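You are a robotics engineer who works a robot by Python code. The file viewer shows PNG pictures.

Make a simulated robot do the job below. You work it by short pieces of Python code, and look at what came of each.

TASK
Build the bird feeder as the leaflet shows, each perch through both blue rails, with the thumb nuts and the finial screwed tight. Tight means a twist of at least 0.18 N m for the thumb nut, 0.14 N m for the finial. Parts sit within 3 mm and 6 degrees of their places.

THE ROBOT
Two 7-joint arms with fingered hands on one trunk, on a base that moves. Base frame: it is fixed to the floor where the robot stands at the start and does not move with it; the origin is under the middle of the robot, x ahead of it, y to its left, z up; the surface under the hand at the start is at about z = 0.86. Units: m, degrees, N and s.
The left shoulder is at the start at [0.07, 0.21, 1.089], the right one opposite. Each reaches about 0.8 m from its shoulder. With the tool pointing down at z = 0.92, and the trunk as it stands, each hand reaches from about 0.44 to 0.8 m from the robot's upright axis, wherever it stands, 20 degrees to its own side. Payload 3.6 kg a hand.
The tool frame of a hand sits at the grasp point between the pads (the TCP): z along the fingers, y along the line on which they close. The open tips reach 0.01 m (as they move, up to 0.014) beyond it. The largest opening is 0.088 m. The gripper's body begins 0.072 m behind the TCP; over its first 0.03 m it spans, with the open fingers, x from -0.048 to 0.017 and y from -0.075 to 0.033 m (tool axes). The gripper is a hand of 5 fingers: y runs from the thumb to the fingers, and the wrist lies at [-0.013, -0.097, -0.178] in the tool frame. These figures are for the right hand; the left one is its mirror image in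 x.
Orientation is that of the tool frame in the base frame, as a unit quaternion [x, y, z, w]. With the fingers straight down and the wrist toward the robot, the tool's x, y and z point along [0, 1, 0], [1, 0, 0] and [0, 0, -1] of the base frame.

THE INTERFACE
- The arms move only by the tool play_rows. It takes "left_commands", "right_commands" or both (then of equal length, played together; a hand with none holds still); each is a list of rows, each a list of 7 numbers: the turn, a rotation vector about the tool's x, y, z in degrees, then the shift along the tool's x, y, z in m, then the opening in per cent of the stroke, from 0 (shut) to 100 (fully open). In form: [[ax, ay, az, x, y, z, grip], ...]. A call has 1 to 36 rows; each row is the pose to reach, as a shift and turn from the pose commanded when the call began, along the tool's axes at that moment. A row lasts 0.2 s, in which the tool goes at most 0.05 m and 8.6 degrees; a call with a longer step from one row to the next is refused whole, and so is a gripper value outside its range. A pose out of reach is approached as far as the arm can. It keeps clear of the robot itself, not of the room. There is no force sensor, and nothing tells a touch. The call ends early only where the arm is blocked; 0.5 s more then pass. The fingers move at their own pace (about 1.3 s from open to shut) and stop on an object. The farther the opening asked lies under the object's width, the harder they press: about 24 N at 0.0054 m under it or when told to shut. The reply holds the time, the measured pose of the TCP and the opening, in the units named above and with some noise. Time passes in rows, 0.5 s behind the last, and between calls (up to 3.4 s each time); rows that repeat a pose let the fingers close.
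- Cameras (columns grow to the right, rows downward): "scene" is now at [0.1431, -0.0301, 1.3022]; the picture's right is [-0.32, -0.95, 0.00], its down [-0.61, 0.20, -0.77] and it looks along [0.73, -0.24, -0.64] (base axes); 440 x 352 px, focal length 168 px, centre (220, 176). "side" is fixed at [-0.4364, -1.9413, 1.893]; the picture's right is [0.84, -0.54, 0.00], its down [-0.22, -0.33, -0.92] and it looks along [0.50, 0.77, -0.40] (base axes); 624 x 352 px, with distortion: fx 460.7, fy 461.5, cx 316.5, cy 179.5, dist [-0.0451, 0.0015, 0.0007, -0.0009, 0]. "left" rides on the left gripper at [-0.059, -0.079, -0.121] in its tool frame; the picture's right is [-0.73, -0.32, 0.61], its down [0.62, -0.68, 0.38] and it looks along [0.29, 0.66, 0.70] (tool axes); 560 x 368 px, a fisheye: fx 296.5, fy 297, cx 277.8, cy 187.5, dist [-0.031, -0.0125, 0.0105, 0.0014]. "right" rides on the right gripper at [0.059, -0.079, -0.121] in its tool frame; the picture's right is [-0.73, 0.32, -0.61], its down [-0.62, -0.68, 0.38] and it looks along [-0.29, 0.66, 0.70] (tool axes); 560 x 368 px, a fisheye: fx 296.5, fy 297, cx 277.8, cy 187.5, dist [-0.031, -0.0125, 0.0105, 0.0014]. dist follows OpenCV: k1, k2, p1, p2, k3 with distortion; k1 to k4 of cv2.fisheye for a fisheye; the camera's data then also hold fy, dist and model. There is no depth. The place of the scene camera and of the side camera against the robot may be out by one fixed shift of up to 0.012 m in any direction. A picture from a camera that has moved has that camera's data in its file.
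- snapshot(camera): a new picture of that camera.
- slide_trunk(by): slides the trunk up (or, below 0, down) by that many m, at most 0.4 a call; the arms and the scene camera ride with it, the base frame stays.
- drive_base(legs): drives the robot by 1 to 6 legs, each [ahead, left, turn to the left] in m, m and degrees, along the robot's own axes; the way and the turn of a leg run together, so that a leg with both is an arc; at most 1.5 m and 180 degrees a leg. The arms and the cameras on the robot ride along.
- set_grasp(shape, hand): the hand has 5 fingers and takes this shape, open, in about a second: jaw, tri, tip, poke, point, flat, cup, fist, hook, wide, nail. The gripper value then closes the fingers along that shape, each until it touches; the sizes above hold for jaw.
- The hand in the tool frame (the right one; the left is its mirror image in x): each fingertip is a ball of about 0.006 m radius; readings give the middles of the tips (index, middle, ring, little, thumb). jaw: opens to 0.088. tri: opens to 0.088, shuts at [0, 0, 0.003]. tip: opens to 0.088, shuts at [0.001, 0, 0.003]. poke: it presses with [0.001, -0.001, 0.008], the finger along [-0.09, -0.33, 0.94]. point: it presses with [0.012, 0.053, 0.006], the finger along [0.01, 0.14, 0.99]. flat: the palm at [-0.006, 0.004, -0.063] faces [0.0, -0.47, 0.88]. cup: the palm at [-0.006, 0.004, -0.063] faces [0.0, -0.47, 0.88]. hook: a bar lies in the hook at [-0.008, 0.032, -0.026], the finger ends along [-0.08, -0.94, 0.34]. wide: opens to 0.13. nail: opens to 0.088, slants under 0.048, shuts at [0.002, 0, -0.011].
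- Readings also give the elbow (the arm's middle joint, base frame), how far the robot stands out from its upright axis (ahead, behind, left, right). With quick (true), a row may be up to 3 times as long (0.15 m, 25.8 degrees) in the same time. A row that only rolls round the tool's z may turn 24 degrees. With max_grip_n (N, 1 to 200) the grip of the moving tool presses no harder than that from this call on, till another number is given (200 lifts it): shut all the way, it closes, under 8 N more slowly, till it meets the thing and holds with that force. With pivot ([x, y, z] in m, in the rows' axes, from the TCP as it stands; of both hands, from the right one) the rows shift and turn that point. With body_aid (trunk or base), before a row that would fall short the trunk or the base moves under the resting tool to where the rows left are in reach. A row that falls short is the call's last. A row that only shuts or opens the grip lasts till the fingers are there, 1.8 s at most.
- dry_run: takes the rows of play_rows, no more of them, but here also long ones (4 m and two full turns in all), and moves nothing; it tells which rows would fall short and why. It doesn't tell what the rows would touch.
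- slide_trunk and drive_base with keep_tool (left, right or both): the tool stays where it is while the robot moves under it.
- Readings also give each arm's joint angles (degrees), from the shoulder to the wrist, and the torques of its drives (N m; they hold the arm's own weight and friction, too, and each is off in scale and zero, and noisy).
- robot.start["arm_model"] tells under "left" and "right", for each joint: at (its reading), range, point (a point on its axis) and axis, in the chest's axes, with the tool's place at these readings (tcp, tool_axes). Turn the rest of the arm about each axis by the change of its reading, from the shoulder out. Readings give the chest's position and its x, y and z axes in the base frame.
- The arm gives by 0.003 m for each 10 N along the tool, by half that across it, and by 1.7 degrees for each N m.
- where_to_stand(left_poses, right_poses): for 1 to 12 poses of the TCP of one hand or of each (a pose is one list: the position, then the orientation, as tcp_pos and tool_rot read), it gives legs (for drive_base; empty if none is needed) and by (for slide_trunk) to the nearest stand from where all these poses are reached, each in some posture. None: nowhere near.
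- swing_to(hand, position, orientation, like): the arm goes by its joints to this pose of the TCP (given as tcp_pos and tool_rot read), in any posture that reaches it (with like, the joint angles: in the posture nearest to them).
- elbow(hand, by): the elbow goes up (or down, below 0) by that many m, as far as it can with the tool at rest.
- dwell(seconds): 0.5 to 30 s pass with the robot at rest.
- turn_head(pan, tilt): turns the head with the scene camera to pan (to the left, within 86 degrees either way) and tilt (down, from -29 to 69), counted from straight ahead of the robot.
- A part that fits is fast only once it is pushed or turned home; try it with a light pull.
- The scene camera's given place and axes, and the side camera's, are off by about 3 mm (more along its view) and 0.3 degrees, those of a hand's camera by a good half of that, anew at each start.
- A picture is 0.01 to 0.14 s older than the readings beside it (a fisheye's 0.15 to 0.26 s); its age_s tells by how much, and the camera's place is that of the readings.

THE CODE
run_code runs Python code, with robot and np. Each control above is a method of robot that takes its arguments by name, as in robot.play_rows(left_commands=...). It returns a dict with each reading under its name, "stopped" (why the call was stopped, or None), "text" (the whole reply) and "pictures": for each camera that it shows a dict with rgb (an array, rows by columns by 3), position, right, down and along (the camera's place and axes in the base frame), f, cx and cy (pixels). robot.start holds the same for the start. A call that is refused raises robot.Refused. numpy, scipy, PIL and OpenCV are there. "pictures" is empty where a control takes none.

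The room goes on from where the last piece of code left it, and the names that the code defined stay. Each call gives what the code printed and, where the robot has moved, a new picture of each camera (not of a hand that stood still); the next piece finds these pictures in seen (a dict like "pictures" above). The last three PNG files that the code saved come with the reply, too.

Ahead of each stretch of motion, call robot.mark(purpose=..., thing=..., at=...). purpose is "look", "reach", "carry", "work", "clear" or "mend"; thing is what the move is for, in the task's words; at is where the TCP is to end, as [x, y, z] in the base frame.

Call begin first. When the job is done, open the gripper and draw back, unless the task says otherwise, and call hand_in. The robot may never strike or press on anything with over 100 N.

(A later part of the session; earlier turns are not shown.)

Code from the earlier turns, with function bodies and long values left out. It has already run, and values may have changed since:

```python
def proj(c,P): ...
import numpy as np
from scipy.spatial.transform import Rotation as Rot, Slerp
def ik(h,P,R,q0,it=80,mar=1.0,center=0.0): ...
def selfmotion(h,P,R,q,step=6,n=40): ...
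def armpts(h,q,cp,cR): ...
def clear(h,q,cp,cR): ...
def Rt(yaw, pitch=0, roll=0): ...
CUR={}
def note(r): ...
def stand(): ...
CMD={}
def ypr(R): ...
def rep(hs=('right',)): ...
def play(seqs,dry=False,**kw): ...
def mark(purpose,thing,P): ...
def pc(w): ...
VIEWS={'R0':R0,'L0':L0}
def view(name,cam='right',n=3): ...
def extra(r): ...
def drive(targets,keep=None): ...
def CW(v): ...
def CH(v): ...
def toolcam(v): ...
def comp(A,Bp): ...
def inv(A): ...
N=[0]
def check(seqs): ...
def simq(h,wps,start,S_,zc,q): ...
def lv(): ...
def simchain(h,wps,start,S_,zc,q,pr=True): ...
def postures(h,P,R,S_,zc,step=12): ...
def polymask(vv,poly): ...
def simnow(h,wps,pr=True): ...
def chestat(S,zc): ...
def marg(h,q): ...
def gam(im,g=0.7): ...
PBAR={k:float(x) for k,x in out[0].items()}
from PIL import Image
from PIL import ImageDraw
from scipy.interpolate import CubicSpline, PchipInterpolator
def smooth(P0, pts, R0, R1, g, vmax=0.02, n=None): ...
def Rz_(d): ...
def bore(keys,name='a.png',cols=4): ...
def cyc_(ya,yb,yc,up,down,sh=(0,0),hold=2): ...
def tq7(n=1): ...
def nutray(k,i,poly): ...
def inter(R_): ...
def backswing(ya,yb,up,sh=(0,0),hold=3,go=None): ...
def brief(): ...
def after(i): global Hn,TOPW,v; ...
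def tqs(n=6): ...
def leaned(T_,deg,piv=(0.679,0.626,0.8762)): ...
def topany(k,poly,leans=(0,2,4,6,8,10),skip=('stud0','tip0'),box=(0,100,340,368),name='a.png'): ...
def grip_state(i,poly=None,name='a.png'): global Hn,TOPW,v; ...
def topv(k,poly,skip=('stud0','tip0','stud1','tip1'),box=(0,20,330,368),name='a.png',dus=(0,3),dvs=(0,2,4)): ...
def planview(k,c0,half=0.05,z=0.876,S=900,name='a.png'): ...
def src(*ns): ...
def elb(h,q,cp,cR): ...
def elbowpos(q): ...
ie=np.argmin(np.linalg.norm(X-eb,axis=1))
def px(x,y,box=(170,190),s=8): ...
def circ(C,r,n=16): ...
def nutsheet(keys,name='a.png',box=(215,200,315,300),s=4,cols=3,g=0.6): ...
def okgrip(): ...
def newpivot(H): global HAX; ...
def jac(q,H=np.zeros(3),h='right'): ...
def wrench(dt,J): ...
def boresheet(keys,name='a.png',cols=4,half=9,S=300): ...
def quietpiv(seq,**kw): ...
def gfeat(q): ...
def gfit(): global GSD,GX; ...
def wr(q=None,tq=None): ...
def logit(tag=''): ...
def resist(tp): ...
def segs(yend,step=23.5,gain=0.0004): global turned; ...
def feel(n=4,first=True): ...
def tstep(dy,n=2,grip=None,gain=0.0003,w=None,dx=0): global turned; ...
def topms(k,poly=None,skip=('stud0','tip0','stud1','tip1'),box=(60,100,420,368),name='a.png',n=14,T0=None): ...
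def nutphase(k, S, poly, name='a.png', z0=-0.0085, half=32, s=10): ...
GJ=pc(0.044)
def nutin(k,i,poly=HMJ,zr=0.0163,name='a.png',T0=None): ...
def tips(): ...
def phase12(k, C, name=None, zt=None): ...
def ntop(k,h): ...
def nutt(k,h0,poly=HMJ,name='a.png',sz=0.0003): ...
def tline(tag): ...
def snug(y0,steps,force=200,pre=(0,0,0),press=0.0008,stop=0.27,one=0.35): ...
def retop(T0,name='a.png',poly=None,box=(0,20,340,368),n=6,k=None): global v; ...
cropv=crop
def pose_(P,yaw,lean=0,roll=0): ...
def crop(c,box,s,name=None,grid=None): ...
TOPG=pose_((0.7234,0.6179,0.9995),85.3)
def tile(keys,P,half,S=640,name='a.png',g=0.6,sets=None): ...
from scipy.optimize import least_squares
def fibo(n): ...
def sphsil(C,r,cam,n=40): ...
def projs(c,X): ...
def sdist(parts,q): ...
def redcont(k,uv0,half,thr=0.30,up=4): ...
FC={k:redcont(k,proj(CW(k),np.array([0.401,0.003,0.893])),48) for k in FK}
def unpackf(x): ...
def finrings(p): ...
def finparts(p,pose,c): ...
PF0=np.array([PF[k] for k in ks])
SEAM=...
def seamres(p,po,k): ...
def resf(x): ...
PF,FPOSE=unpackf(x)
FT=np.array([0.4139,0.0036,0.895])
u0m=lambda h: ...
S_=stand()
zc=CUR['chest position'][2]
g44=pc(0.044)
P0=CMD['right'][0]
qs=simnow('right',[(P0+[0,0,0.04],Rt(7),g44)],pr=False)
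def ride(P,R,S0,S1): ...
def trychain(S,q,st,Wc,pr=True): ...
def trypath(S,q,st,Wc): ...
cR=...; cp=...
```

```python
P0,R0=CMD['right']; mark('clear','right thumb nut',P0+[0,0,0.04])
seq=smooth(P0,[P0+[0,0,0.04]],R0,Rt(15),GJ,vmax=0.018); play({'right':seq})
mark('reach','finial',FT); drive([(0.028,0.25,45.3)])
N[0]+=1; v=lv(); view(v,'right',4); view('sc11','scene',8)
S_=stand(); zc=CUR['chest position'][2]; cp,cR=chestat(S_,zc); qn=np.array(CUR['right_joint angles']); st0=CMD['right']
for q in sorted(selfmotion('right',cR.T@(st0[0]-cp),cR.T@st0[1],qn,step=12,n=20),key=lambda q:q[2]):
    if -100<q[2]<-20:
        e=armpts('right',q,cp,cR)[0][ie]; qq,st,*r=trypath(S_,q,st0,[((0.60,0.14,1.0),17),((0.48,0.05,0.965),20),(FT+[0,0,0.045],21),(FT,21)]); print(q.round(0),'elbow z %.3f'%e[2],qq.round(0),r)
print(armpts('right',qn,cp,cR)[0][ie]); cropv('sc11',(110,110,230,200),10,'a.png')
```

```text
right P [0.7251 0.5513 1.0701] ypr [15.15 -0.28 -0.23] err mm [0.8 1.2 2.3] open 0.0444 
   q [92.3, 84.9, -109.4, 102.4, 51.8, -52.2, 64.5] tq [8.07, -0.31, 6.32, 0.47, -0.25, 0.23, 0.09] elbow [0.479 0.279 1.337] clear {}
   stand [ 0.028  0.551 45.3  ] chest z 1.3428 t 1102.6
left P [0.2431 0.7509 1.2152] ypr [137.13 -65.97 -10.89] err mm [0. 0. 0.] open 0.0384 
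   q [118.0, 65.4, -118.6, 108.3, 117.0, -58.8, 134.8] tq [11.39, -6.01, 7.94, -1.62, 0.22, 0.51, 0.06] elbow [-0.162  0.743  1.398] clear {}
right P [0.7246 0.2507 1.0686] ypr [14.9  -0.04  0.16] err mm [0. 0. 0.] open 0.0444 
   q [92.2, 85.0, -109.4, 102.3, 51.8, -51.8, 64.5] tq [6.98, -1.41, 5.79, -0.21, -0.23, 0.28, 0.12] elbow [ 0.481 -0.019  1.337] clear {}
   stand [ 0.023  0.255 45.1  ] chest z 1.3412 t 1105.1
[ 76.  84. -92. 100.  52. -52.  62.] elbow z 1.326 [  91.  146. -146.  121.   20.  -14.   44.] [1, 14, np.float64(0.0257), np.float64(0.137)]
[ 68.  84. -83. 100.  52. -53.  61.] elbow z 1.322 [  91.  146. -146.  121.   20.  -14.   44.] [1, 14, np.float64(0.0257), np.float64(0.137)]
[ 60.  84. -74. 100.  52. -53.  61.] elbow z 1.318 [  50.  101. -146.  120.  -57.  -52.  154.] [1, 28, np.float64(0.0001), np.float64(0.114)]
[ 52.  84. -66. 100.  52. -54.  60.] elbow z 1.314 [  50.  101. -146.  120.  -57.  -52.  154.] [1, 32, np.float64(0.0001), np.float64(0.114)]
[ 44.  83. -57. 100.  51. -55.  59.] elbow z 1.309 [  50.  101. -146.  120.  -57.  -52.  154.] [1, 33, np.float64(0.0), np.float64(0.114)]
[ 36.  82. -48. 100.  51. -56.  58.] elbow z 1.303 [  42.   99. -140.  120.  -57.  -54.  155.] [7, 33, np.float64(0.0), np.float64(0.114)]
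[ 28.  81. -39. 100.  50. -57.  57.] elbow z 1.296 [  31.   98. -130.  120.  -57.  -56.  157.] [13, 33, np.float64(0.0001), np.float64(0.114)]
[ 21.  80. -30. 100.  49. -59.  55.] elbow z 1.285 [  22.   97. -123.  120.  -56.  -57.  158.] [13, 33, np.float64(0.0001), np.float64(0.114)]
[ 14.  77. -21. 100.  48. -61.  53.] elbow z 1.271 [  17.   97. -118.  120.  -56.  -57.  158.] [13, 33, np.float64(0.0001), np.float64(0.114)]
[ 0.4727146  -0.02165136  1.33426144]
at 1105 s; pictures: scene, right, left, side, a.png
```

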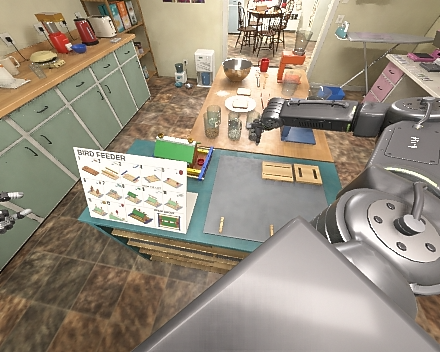

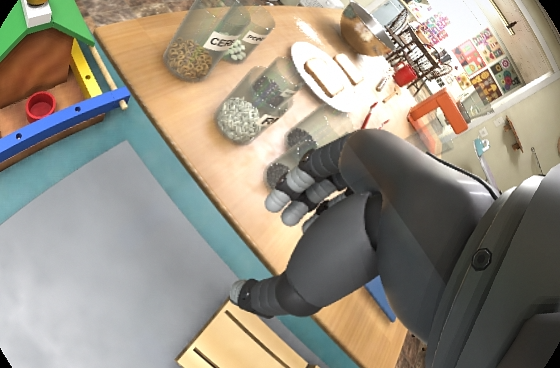

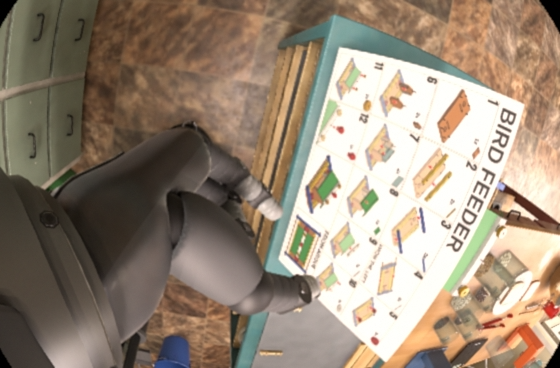

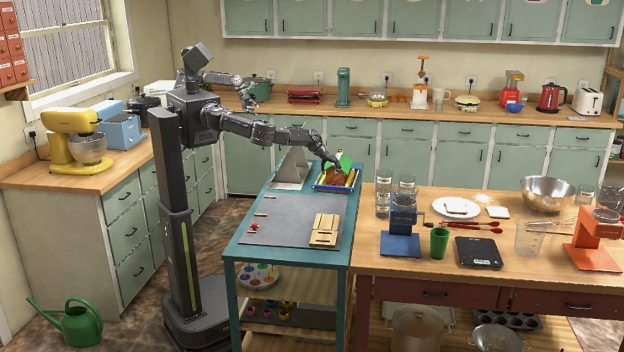

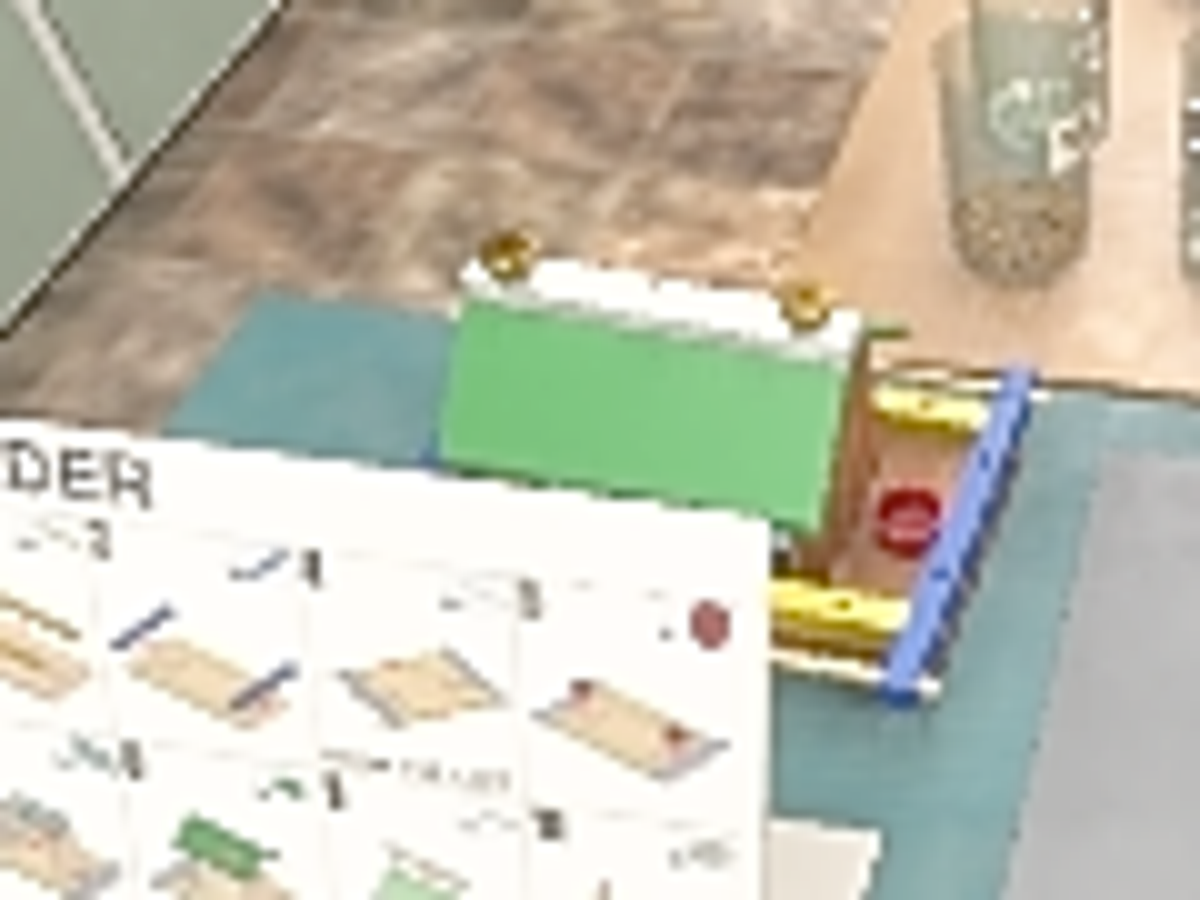

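```python
r=note(robot.elbow(hand='right',by=-0.04)); extra(r); rep(['right'])
P0,R0=CMD['right']; g48=pc(0.048)
seq=smooth(P0,[(0.60,0.14,1.0),(0.48,0.05,0.968),FT+[0.004,0.003,0.042]],R0,Rt(21),g48,vmax=0.04)
full=seq+[(FT+[0,0,0.02],Rt(21),g48),(FT,Rt(21),g48)]
qq=simnow('right',seq[2::3]+full[-2:]); rr=play({'right':full},dry=True)
if 'every row is in reach' in rr['text'] and marg('right',qq)>3:
    play({'right':seq+[seq[-1]]*2}); N[0]+=1; v=lv(); view(v,'right',6); print(v); cropv(v,(170,170,350,340),6,'c.png',g=0.8)
```

```text
right P [0.7241 0.2518 1.0683] ypr [14.9  -0.19  0.12] err mm [-0.5  1.2 -0.3] open 0.0444 
   q [23.6, 82.2, -34.5, 102.3, 49.5, -58.1, 58.3] tq [6.95, 10.01, 6.05, 0.96, -0.38, 0.28, 0.11] elbow [ 0.475 -0.027  1.298] clear {}
   stand [ 0.023  0.255 45.1  ] chest z 1.3421 t 1107.0
     [0.7   0.227 1.051] [15. -0.  0.] [ 17.  89. -37. 106.  48. -50.  65.] [31, 0.212, 'leaf', 0.0001]
     [0.635 0.169 1.015] [17. -0.  0.] [ 11. 104. -53. 117.  27. -35.  94.] [27, 0.218, 'leaf', 0.0001]
     [0.549 0.1   0.986] [19. -0.  0.] [ 20. 111. -83. 128. -11. -34. 126.] [16, 0.205, 'table', 0.0001]
     [0.467 0.041 0.963] [20. -0.  0.] [  26.  112. -109.  131.  -43.  -41.  145.] [13, 0.182, 'table', 0.0]
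     [0.421 0.009 0.939] [21. -0.  0.] [  26.  107. -122.  127.  -57.  -50.  154.] [15, 0.158, 'table', 0.0]
     [0.414 0.004 0.915] [21.  0.  0.] [  26.  102. -125.  123.  -57.  -54.  156.] [16, 0.134, 'table', 0.0]
     [0.414 0.004 0.895] [21.  0.  0.] [  26.   97. -126.  120.  -56.  -56.  158.] [14, 0.114, 'table', 0.0]
every row is in reach
right fingertips at the last pose, as now bent (base frame): [[0.341, -0.275, 0.893], [0.337, -0.288, 0.892], [0.332, -0.301, 0.895], [0.329, -0.314, 0.907], [0.286, -0.26, 0.893]]
right P [0.417  0.0081 0.9384] ypr [20.84 -0.04 -0.25] err mm [-0.9  1.5  1.4] open 0.048 
   q [27.1, 107.3, -125.2, 128.2, -58.1, -52.5, 153.6] tq [-1.86, 9.88, -0.07, 1.13, -0.08, -0.34, 0.07] elbow [ 0.405 -0.088  1.393] clear {}
   stand [ 0.023  0.255 45.1  ] chest z 1.34 t 1110.7
v312
at 1111 s; pictures: scene, right, side, c.png
```

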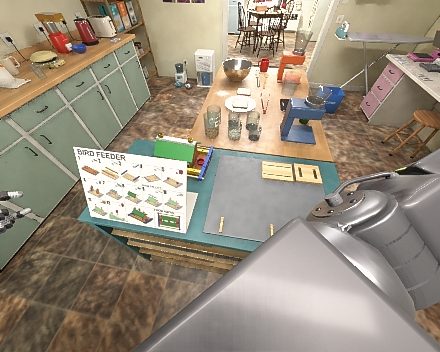

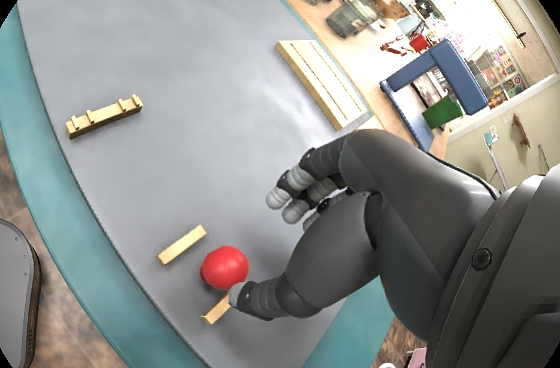

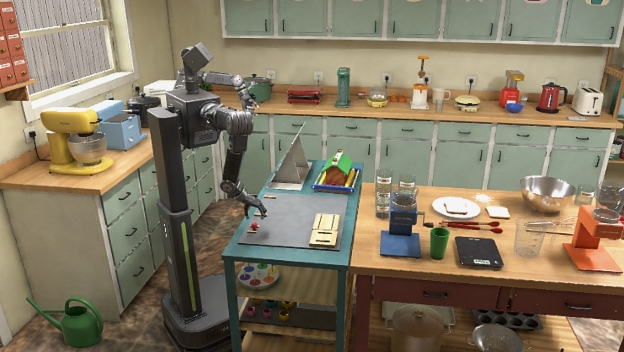

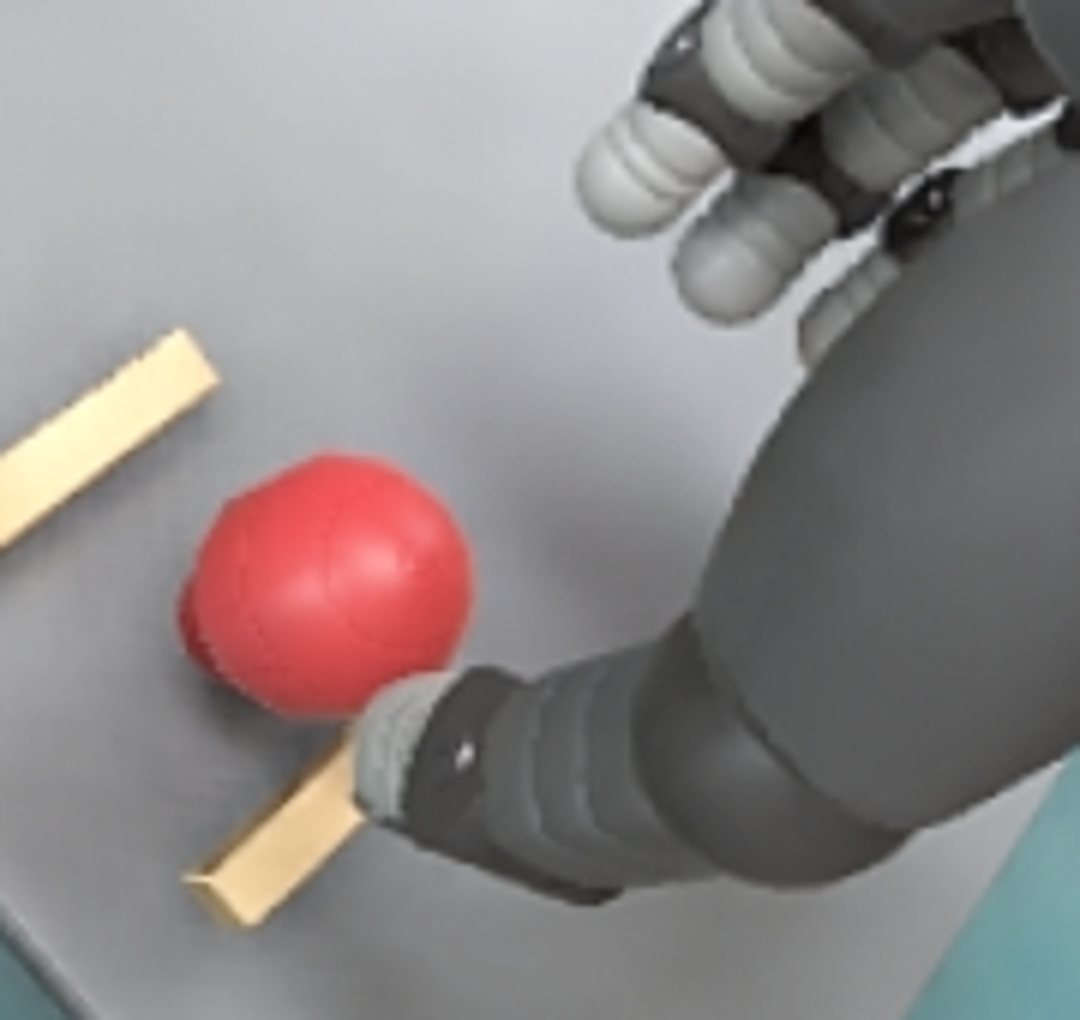

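```python
RF=np.diag([1.,-1,-1])
def finfit(k,H0,poly,sig=(0.003,0.003,0.001,0.002,0.002),name='a.png',thr=0.30,phs=(0,10,20),pr=True):
    c=CH(k); polymask(k,poly); uv0=proj(c,H0[0]+H0[1][:,2]*0.03); q=redcont(k,uv0,60,thr); mk=VIEWS[k]['mask']; q=q[mk[q[:,1].round().astype(int),q[:,0].round().astype(int)]==0]
    def po(x): return (H0[0]+x[:3],Rot.from_rotvec([x[3],x[4],0]).as_matrix()@H0[1]@Rz_(np.degrees(x[5])))
    def res(x): return np.r_[sdist(finparts(PF,po(x),c),q)/0.35,3*x[:5]/np.array(sig)]
    best=None
    for ph in phs:
        r=least_squares(res,np.r_[np.zeros(5),np.radians(ph)],loss='soft_l1',x_scale=[1e-3,1e-3,1e-3,0.03,0.03,0.1])
        if best is None or r.cost<best.cost: best=r
    H=po(best.x); W=comp(toolcam(k),H); mid=H[0]+H[1][:,2]*0.024
    if pr: print(k,'base in tool',np.round(H[0]*1000,1),'barrel mid',np.round(mid*1000,1),'axis',np.round(H[1][:,2],3),'world',np.round(W[0],4),np.round(W[1][:,2],3),'phase %.0f'%(np.degrees(np.arctan2(W[1][1,0],W[1][0,0]))%30),'rms px %.2f'%(np.sqrt(np.mean(best.fun[:-5]**2))*0.35),len(q))
    if name:
        uv=proj(c,mid); box=(int(uv[0])-48,int(uv[1])-42,int(uv[0])+48,int(uv[1])+42); s=10
        im=Image.fromarray(gam(crop(VIEWS[k],box,s),0.7)); d=ImageDraw.Draw(im)
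        for P_,col in ((q,(0,255,0)),(np.vstack(finparts(PF,H,c)),(0,0,255))):
            for a in P_: X=(a[0]+0.5-box[0])*s; Y=(a[1]+0.5-box[1])*s; d.ellipse((X-2,Y-2,X+2,Y+2),fill=col)
        im.save(name)
    return H
HMJ48=[(226,290),(232,283),(243,279),(256,279),(280,272),(285,260),(295,240),(282,226),(280,212),(264,208),(264,196),(276,178),(300,155),(345,122),(560,120),(560,368),(420,368),(420,346),(398,326),(386,296),(378,280),(340,305),(305,320),(270,323),(228,306)]
H0=comp(inv(toolcam(v)),(np.array([0.412,0.004,0.868]),Rz_(21))); HF=finfit(v,H0,HMJ48,sig=(0.01,0.01,0.003,0.002,0.002))
```

```text
v312 base in tool [ 0.1 -6.8 67. ] barrel mid [-0.1 -6.8 43. ] axis [-0.005 -0.002 -1.   ] world [0.4108 0.005  0.8713] [ 0. -0.  1.] phase 22 rms px 0.22 149
at 1111 s; pictures: a.png
```

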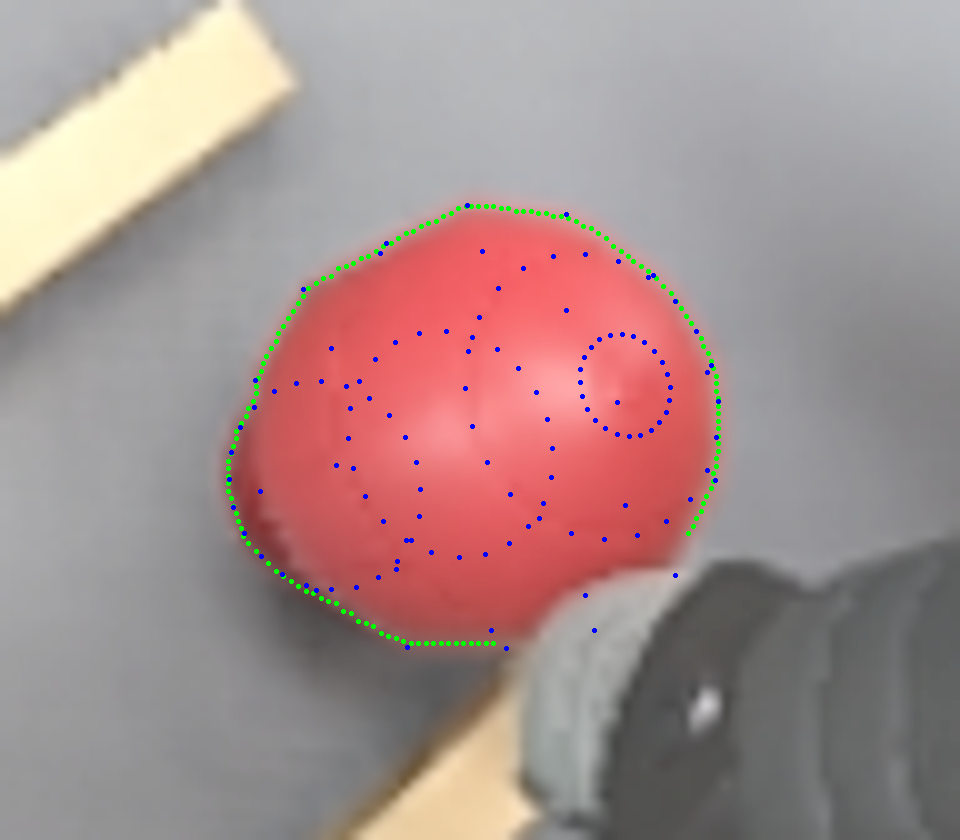

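```python
def cont(k,poly,uv0):
    polymask(k,poly); q=redcont(k,uv0,60); mk=VIEWS[k]['mask']; return q[mk[q[:,1].round().astype(int),q[:,0].round().astype(int)]==0]
FC[v]=cont(v,HMJ48,(225,267)); FK=['y2c','y2b','b2a','y2a',v]
def resf(x):
    p,po=unpackf(x); out=[]
    for j,k in enumerate(FK):
        pj=(po[0]+x[12+3*j:15+3*j],po[1]); out.append(sdist(finparts(p,pj,CW(k)),FC[k])/0.5)
        if k in SEAM: out.append(seamres(p,pj,k)/0.2)
    return np.concatenate(out+[x[12:]/np.tile([0.0006,0.0006,0.0003],len(FK)),[(x[2]-0.868)/0.0001],(x[4:12]-PF0)/0.003])
def lossf(x):
    r=resf(x); n=len(r)-9-3*len(FK); a=r[:n]; return np.r_[np.sign(a)*np.sqrt(2*(np.sqrt(1+a*a)-1)),r[n:]]
r=least_squares(lossf,np.r_[0.4125,0.004,0.868,np.radians(22),PF0,np.zeros(15)],x_scale=np.r_[[1e-3]*3,0.1,[1e-3]*23]); x=r.x
PF,FPOSE=unpackf(x); print({k:round(float(a)*1000,1) for k,a in PF.items()},np.round(x[:3],4),np.degrees(x[3])%30,np.round(x[12:]*1000,1))
HF=finfit(v,H0,HMJ48,sig=(0.01,0.01,0.001,0.002,0.002),name=None)
```

```text
{'rn': 7.5, 'z1': 18.2, 'z2': 29.5, 'R': 13.8, 'r3': 8.7, 'z3': 37.6, 'r4': 2.6, 'z4': 41.3} [0.4136 0.0041 0.8679] 23.34765583010865 [ 0.6 -1.7 -2.3 -0.8 -1.  -0.1 -0.3  0.6  0.2  1.9  1.6  0.1 -1.4  0.5  1. ]
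v312 base in tool [-0.2 -6.5 67.7] barrel mid [-0.3 -6.5 43.7] axis [-0.005 -0.002 -1.   ] world [0.4112 0.0049 0.8706] [ 0. -0.  1.] phase 22 rms px 0.21 149
at 1111 s; pictures: none, as the robot has not moved
```

```python
P0,R0=CMD['right']; d=R0@(np.array([-0.0005,-0.0061,0.0687])-np.array([-0.0013,0.0003,0.026])); Pg=P0+d; print(Pg)
seq=smooth(P0,[P0+d*[0.85,0.85,0.4],Pg],R0,Rt(22),g48,vmax=0.013); play({'right':seq+[seq[-1]]*2})
N[0]+=1; v=lv(); view(v,'right',6); HF=finfit(v,(np.array([-0.0013,0.0003,0.026]),RF),HMJ48,sig=(0.01,0.01,0.004,0.002,0.002))
```

```text
[0.41163839 0.00505331 0.8943    ]
right P [0.4091 0.0076 0.8957] ypr [21.92 -0.2  -0.28] err mm [-2.5  2.6  1.4] open 0.048 
   q [27.1, 96.8, -128.6, 120.9, -57.1, -58.1, 156.1] tq [-1.03, 9.51, -0.59, 1.37, -0.06, -0.38, 0.11] elbow [ 0.428 -0.082  1.343] clear {'table': 0.114}
   stand [ 0.023  0.255 45.1  ] chest z 1.34 t 1112.4
v313 base in tool [-1.8  1.4 27. ] barrel mid [-1.8  1.4  3. ] axis [-0.  0. -1.] world [0.4118 0.0049 0.8669] [0.002 0.006 1.   ] phase 22 rms px 0.23 148
at 1112 s; pictures: scene, right, side, a.png
```

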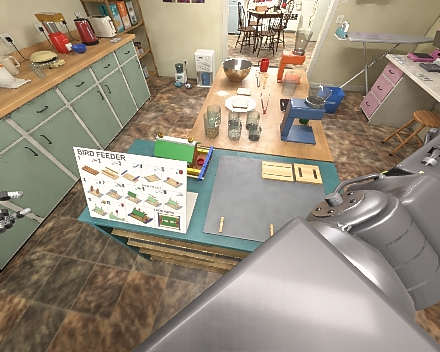

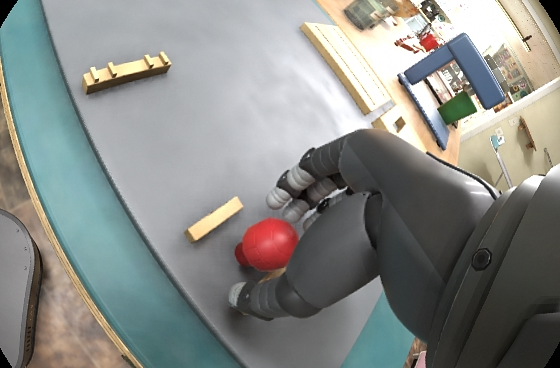

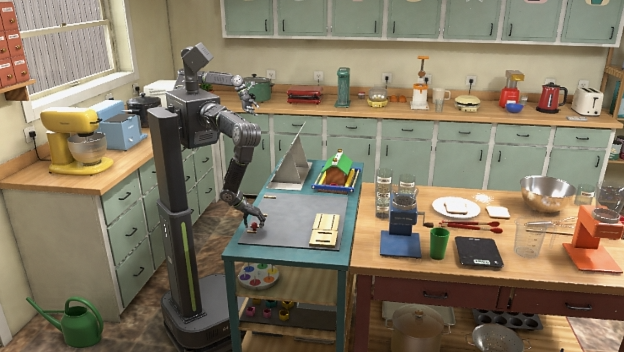

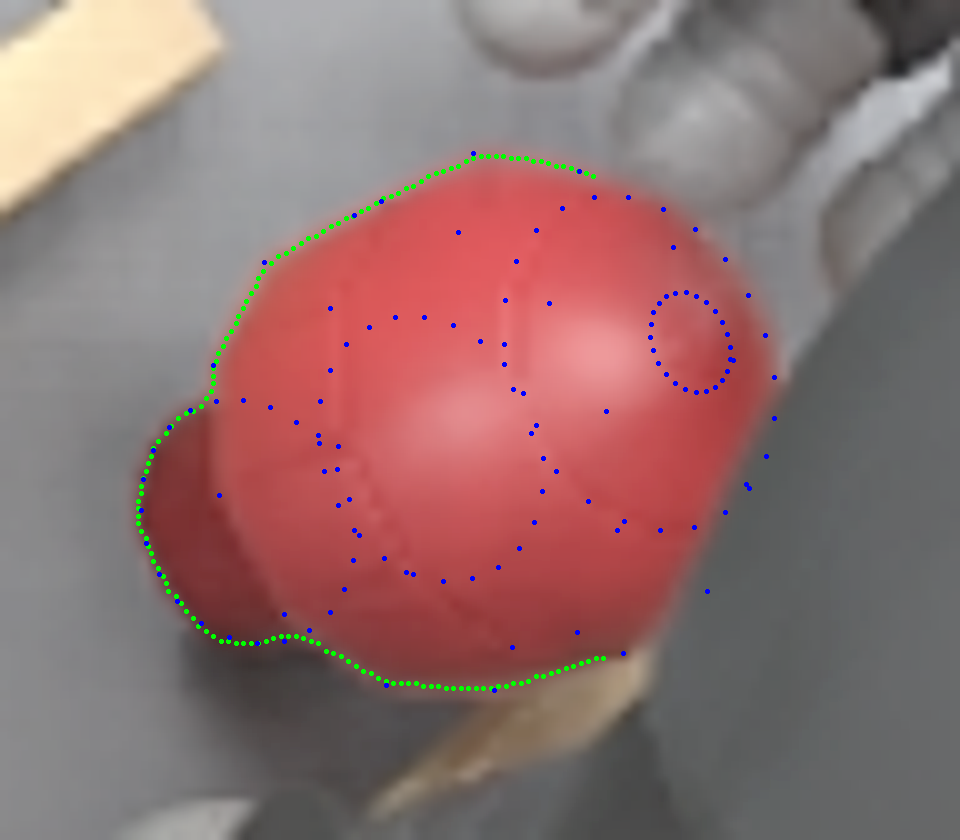

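```python
P0,R0=CMD['right']; Pg=P0+R0@np.array([-0.0003,0.0014,0.0006])
play({'right':[(Pg,R0,pc(0.038)),(Pg,R0,pc(0.034)),(Pg,R0,0),(Pg,R0,0),(Pg,R0,0)]},max_grip_n=8); print(tips())
HMF=[(238,274),(241,262),(250,256),(262,256),(285,253),(294,240),(300,226),(286,220),(268,217),(256,226),(251,216),(258,204),(272,182),(300,155),(345,122),(560,120),(560,368),(420,368),(420,346),(398,326),(386,296),(378,280),(340,300),(305,310),(270,302),(244,288)]
N[0]+=1; v=lv(); view(v,'right',6); HF=finfit(v,(np.array([-0.0015,0.0,0.0264]),RF),HMF,sig=(0.005,0.005,0.002,0.1,0.1))
```

```text
right P [0.4125 0.0066 0.8945] ypr [21.92 -0.2  -0.28] err mm [-0.6  1.3  0.8] open 0.0222 
   q [27.2, 96.8, -128.6, 120.7, -57.2, -57.8, 156.3] tq [-0.93, 9.48, -0.53, 1.56, -0.19, -0.38, 0.15] elbow [ 0.428 -0.082  1.343] clear {'table': 0.113}
   stand [ 0.023  0.255 45.1  ] chest z 1.34 t 1114.4
[[  4.9  16.4   2.5]
 [ -8.9  17.    3.7]
 [-22.3  11.7  -0.3]
 [-35.4  12.9 -10.5]
 [ -0.3 -18.3   1.8]]
v314 base in tool [-0.4 -0.3 25. ] barrel mid [-0.9 -0.9  1. ] axis [-0.021 -0.026 -0.999] world [0.4121 0.0076 0.8688] [-0.013 -0.026  1.   ] phase 21 rms px 0.31 108
at 1114 s; pictures: scene, right, side, a.png
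```

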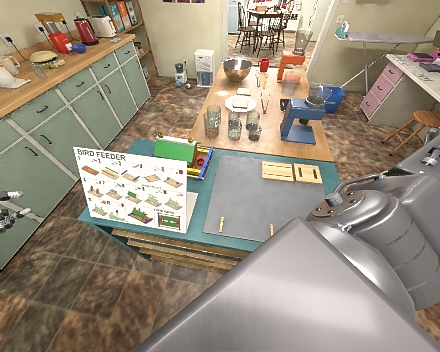

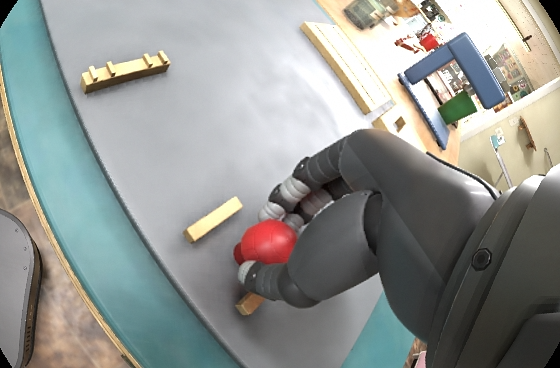

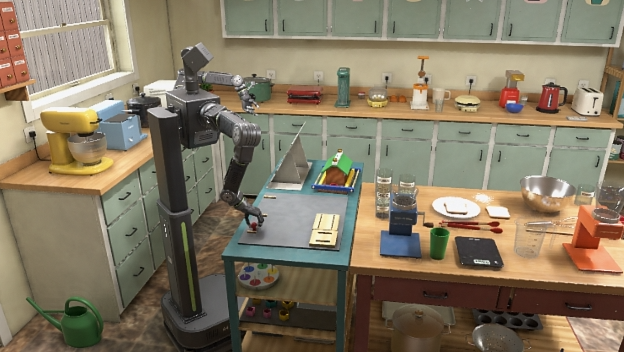

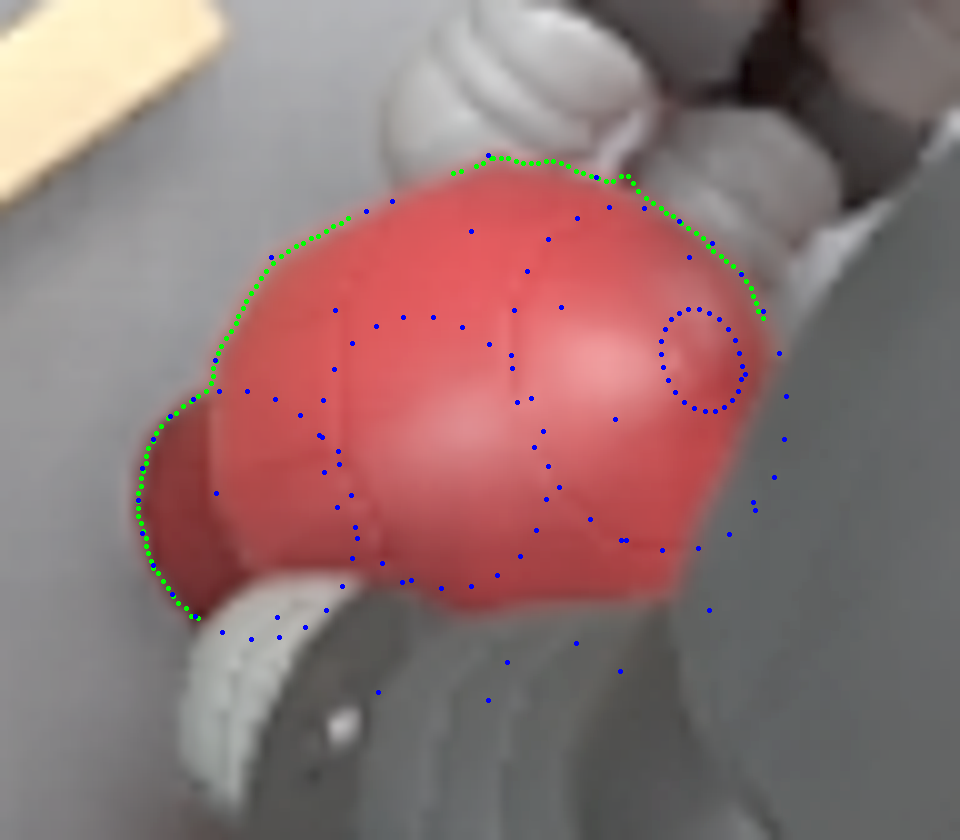

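```python
SC=TOPG[0]+TOPG[1][:,2]*(PBAR['h']+PBAR['sh']); print(SC)
mark('carry','finial',SC+[0,0,0.04])
P0,R0=CMD['right']
def ypath(P0,y0,Wc,g,vmax):
    seq=smooth(P0,[w[0] for w in Wc],Rt(y0),Rt(y0),g,vmax=vmax); dd=np.r_[0,np.cumsum(np.linalg.norm(np.diff(np.array([P0]+[w[0] for w in Wc]),axis=0),axis=1))]
    yy=PchipInterpolator(dd,[y0]+[w[1] for w in Wc]); n=len(seq); t=np.arange(1,n+1)/n; s=t*t*(3-2*t)
    return [(p,Rt(float(yy(dd[-1]*a))),g) for (p,_,_),a in zip(seq,s)]
Wc=[(P0+[0,0,0.014],22),(P0+[0.006,0.005,0.036],21.5),((0.50,0.065,0.95),17),((0.62,0.13,0.975),12),((0.705,0.22,1.03),18),((0.725,0.285,1.10),30)]
seq=ypath(P0,22,[(np.array(p),y) for p,y in Wc],0,0.035); print(len(seq)); qq=simnow('right',seq[3::3]+[seq[-1]]); check({'right':seq})
S3=np.array([0.027,0.50,45.2]); st=(seq[-1][0]+np.r_[S3[:2]-stand()[:2],0],seq[-1][1])
q2=simchain('right',[(np.array([0.724,0.58,1.09]),Rt(60),0),(SC+[0,0,0.04],Rt(95),0),(SC+[0,0,0.02],Rt(106),0),(SC+[0,0,0.02],Rt(35),0),(SC+[0,0,0.02],Rt(-35),0),(SC+[0,0,0.02],Rt(106),0),(SC+[0,0,0.02],Rt(-35),0)],st,S3,zc,qq)
```

```text
[0.7234    0.6179    1.0220394]
22
     [0.422 0.013 0.932] [21.  0.  0.] [  28.  107. -124.  127.  -56.  -50.  153.] [17, 0.132, 'table', 0.0]
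     [0.486 0.057 0.947] [18.  0.  0.] [  31.  109. -108.  129.  -34.  -41.  139.] [15, 0.159, 'table', 0.0001]
     [0.574 0.103 0.964] [13.  0.  0.] [ 29. 105. -87. 122.  -2. -35. 119.] [17, 0.172, 'table', 0.0]
     [0.655 0.159 0.99 ] [13.  0.  0.] [ 27.  97. -67. 111.  29. -37.  90.] [25, 0.191, 'table', 0.0]
     [0.706 0.223 1.033] [18.  0.  0.] [ 33.  88. -55. 102.  48. -45.  62.] [35, 0.218, 'leaf', 0.0]
     [0.723 0.268 1.079] [26.  0.  0.] [ 40.  82. -50.  99.  58. -52.  44.] [29, 0.208, 'leaf', 0.0]
     [0.725 0.285 1.1  ] [30.  0.  0.] [ 43.  80. -48.  97.  61. -55.  37.] [26, 0.209, 'leaf', 0.0]
     [0.725 0.285 1.1  ] [30.  0.  0.] [ 43.  80. -48.  97.  61. -55.  37.] [26, 0.209, 'leaf', 0.0]
     [0.724 0.58  1.09 ] [60.  0.  0.] [ 47.  72. -48.  86.  82. -53.  -7.] [28, 0.13, 'leaf', 0.0001]
     [0.723 0.618 1.062] [95.  0.  0.] [ 54.  56. -47.  61.  98. -69. -58.] [12, 0.112, 'leaf', 0.0]
     [0.723 0.618 1.042] [106.   0.   0.] [ 57.  51. -48.  50. 100. -76. -74.] [5, 0.095, 'leaf', 0.0]
     [0.723 0.618 1.042] [35.  0.  0.] [ 47.  64. -54.  88.  52. -55.  37.] [12, 0.091, 'leaf', 0.0001]
     [0.723 0.618 1.042] [-35.   0.   0.] [  93.   46. -120.   77.   64.  -80.  119.] [1, 0.072, 'leaf', 0.0001]
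     [0.723 0.618 1.042] [106.   0.   0.] [  81.   55. -101.   50.  137.  -62.  -82.] [6, 0.102, 'leaf', 0.0002]
     [0.723 0.618 1.042] [-35.   0.   0.] [  97.   45. -127.   77.   68.  -76.  121.] [5, 0.102, 'leaf', 0.0002]
at 1114 s; pictures: scene, side
```

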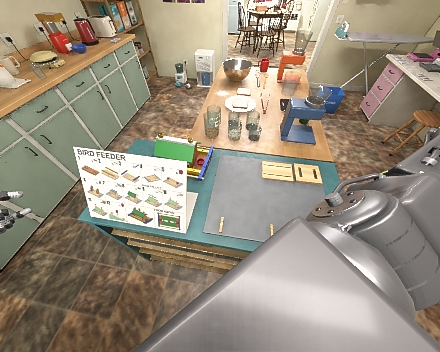

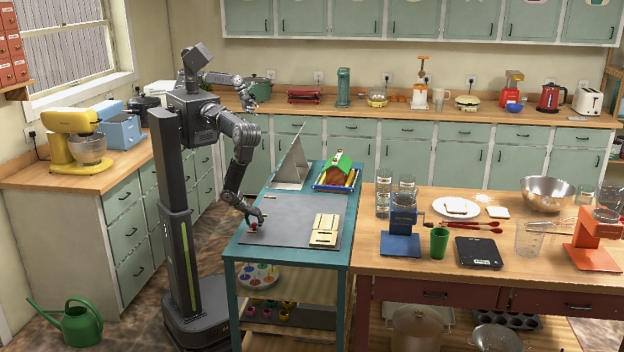

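```python
play({'right':seq},max_grip_n=10); print(tips())
N[0]+=1; v=lv(); view(v,'right',6); HF=finfit(v,(np.array([-0.001,0.0,0.026]),RF),HMF,sig=(0.005,0.005,0.002,0.1,0.1))
if CUR['right_opening']>0.016:
    drive([(0.027,0.50,45.2)]); N[0]+=1; v=lv(); view(v,'right',6)
    HMFH=[(232,245),(238,236),(246,222),(258,204),(272,182),(300,155),(345,122),(560,120),(560,368),(420,368),(420,346),(398,326),(386,296),(378,280),(340,300),(305,310),(270,302),(244,288),(234,270)]
    TOPW=retop(TOPG,poly=HMFH,k=v,name='b.png',box=(20,20,340,368)); HF=finfit(v,HF,HMF,sig=(0.005,0.005,0.001,0.1,0.1))
```

```text
right P [0.725  0.2864 1.1004] ypr [30.02 -0.09  0.07] err mm [0.  1.4 0.4] open 0.0205 
   q [39.9, 81.2, -45.3, 100.0, 60.3, -55.6, 38.8] tq [9.06, 8.06, 6.11, 0.37, -0.22, 0.33, 0.05] elbow [ 0.479 -0.016  1.303] clear {}
   stand [ 0.023  0.255 45.1  ] chest z 1.3432 t 1119.3
[[  4.2  15.5   3.4]
 [ -9.3  16.8   4.1]
 [-22.3  11.7  -0.3]
 [-35.4  12.9 -10.5]
 [ -0.3 -18.3   1.8]]
v315 base in tool [-1.1 -1.1 24.9] barrel mid [-2.  -1.3  0.9] axis [-0.038 -0.009 -0.999] world [0.7246 0.2845 1.0755] [ 0.015 -0.036  0.999] phase 28 rms px 0.34 114
left P [0.2497 1.0018 1.2143] ypr [137.44 -65.98 -10.82] err mm [0. 0. 0.] open 0.0384 
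   q [117.4, 65.5, -117.8, 108.3, 116.7, -59.1, 134.9] tq [11.54, -5.97, 8.1, -1.84, 0.25, 0.44, 0.05] elbow [-0.159  0.99   1.399] clear {}
right P [0.7328 0.5383 1.1015] ypr [30.43 -0.16 -0.02] err mm [0. 0. 0.] open 0.0205 
   q [39.9, 81.2, -45.3, 99.9, 60.3, -55.5, 38.8] tq [9.18, 7.71, 5.98, 0.28, -0.24, 0.41, 0.1] elbow [0.488 0.236 1.302] clear {}
   stand [ 0.038  0.498 45.3  ] chest z 1.343 t 1121.9
v316 good 0.87 [0.7228 0.6136 1.0002] yaw 85.4 lean 0.1 roll 0.5 stud0 [0.7162 0.5385 1.0233] stud1 [0.7291 0.6887 1.0246]
v316 base in tool [-1.  -2.  24.8] barrel mid [-2.  -1.7  0.8] axis [-0.042  0.014 -0.999] world [0.7322 0.5362 1.0759] [ 0.036 -0.029  0.999] phase 0 rms px 0.23 115
at 1122 s; pictures: scene, right, left, side, b.png, a.png
```

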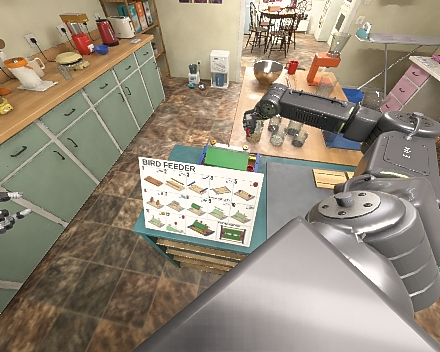

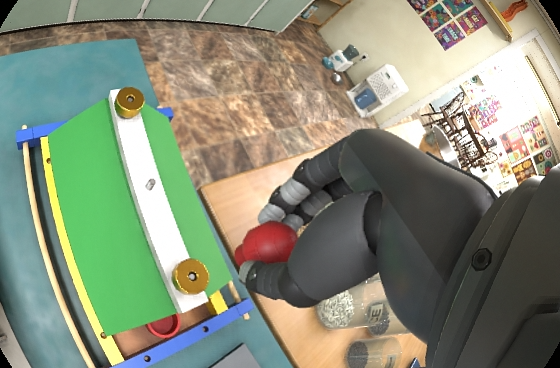

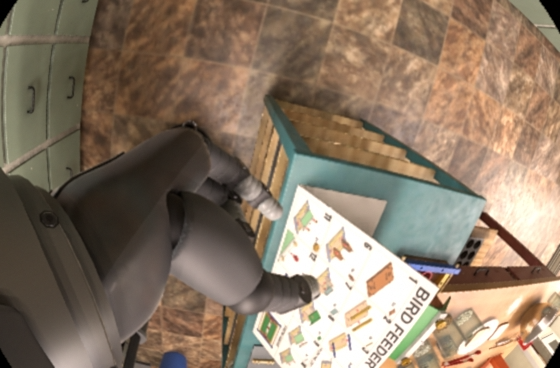

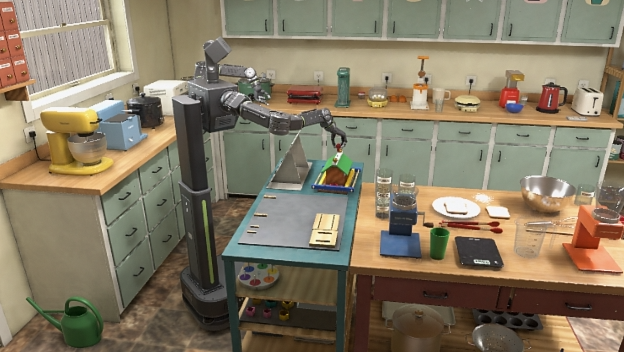

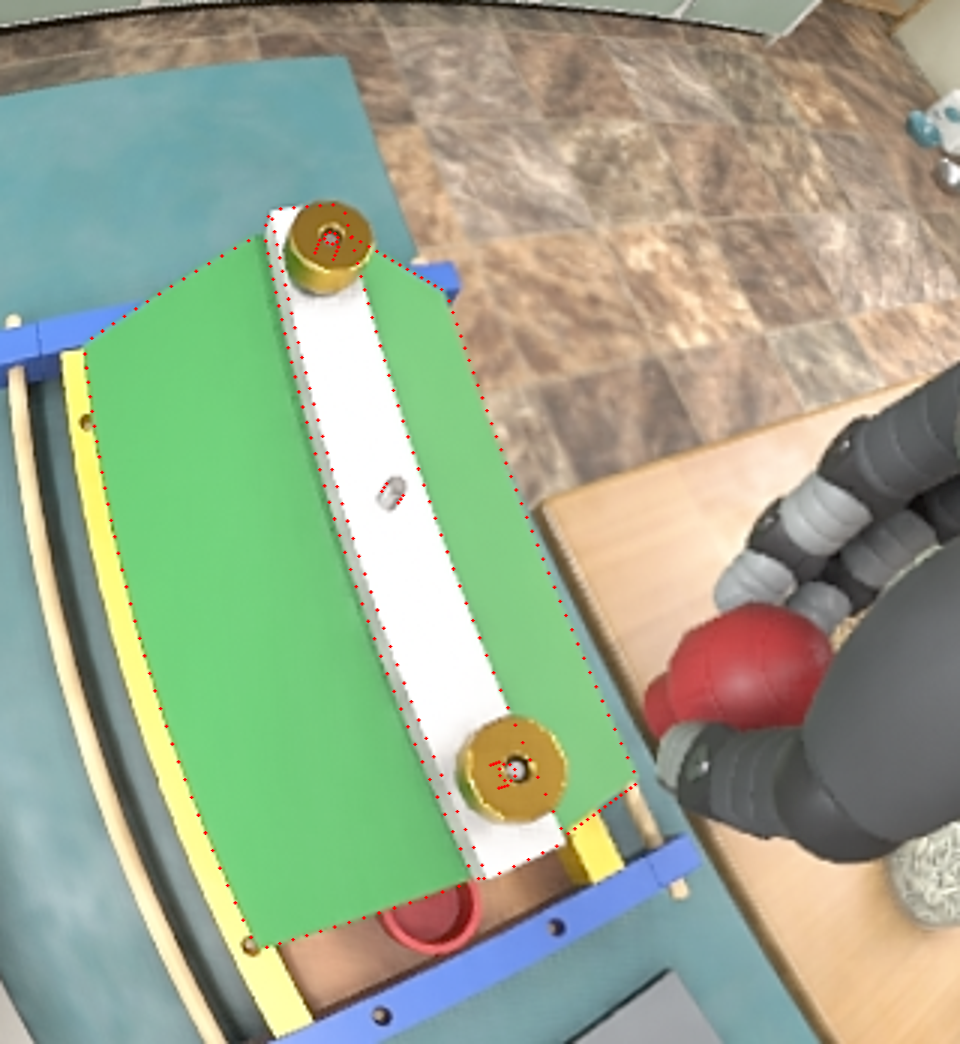

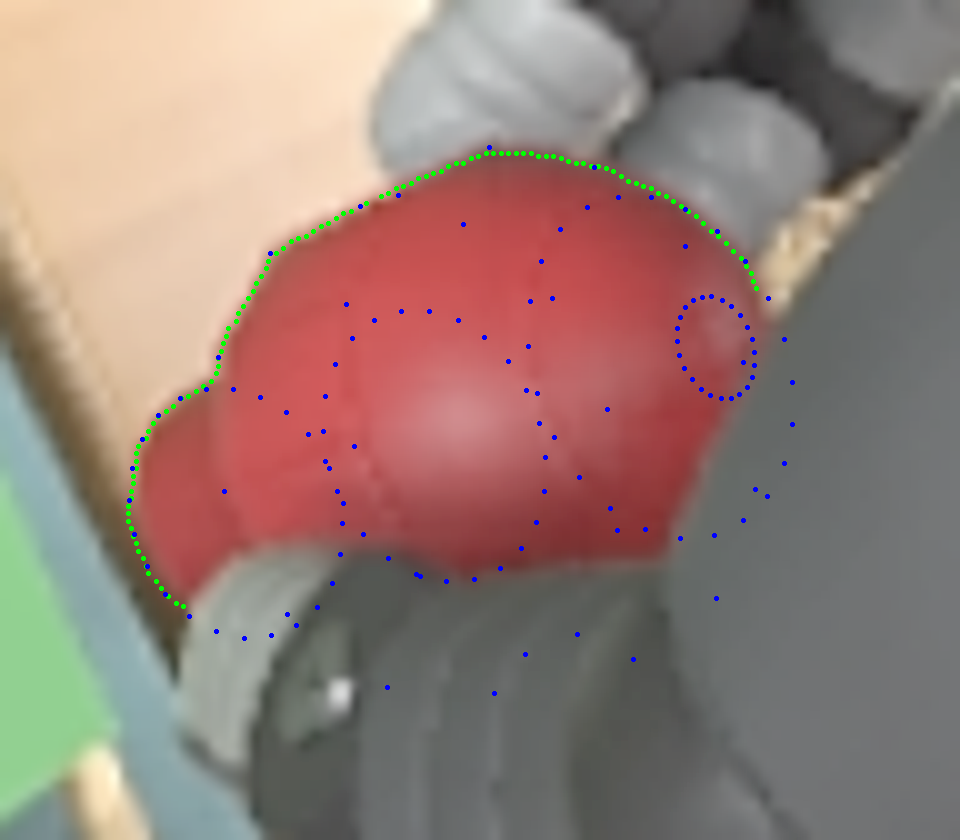

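```python
h0=(np.array([-0.0015,0.0,0.0262]),RF)
_=finfit('v313',(np.array([-0.0018,0.001,0.0268]),RF),HMF,sig=(0.005,0.005,0.0005,0.1,0.1),name=None)
for k in ('v314','v315','v316'): _=finfit(k,h0,HMF,sig=(0.005,0.005,0.0003,0.1,0.1),name=None)
for k in ('v314','v315','v316'): _=finfit(k,h0,HMF,sig=(0.005,0.005,0.0003,0.1,0.1),name=None,thr=0.24)
nutsheet(['v313','v314','v315','v316'],'c.png',box=(225,205,305,285),s=8,cols=2,g=0.7)
```

```text
v313 base in tool [-1.7  1.3 26.8] barrel mid [-1.7  1.5  2.8] axis [-0.001  0.01  -1.   ] world [0.4116 0.0049 0.867 ] [0.012 0.008 1.   ] phase 23 rms px 0.22 81
v314 base in tool [-0.8  0.3 26.2] barrel mid [-1.4 -0.   2.2] axis [-0.023 -0.013 -1.   ] world [0.4128 0.0074 0.8676] [-0.    -0.022  1.   ] phase 21 rms px 0.33 108
v315 base in tool [-1.5 -0.5 26.2] barrel mid [-2.5 -0.4  2.2] axis [-0.041  0.006 -0.999] world [0.7254 0.2844 1.0742] [ 0.03  -0.031  0.999] phase 28 rms px 0.35 114
v316 base in tool [-1.5 -1.3 26.2] barrel mid [-2.6 -0.6  2.2] axis [-0.044  0.03  -0.999] world [0.733  0.5361 1.0745] [ 0.051 -0.023  0.998] phase 30 rms px 0.24 115
v314 base in tool [-0.6  0.1 26.1] barrel mid [-1.2  0.1  2.1] axis [-0.026  0.001 -1.   ] world [0.4125 0.0076 0.8676] [ 0.015 -0.02   1.   ] phase 21 rms px 0.39 100
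v315 base in tool [-1.2 -0.6 26.2] barrel mid [-2.4 -0.2  2.2] axis [-0.051  0.015 -0.999] world [0.7252 0.2847 1.0742] [ 0.043 -0.035  0.998] phase 27 rms px 0.38 114
v316 base in tool [-1.1 -1.6 26.1] barrel mid [-2.4 -0.5  2.2] axis [-0.053  0.047 -0.998] world [0.7326 0.5363 1.0745] [ 0.07  -0.021  0.997] phase 28 rms px 0.30 115
at 1122 s; pictures: c.png
```

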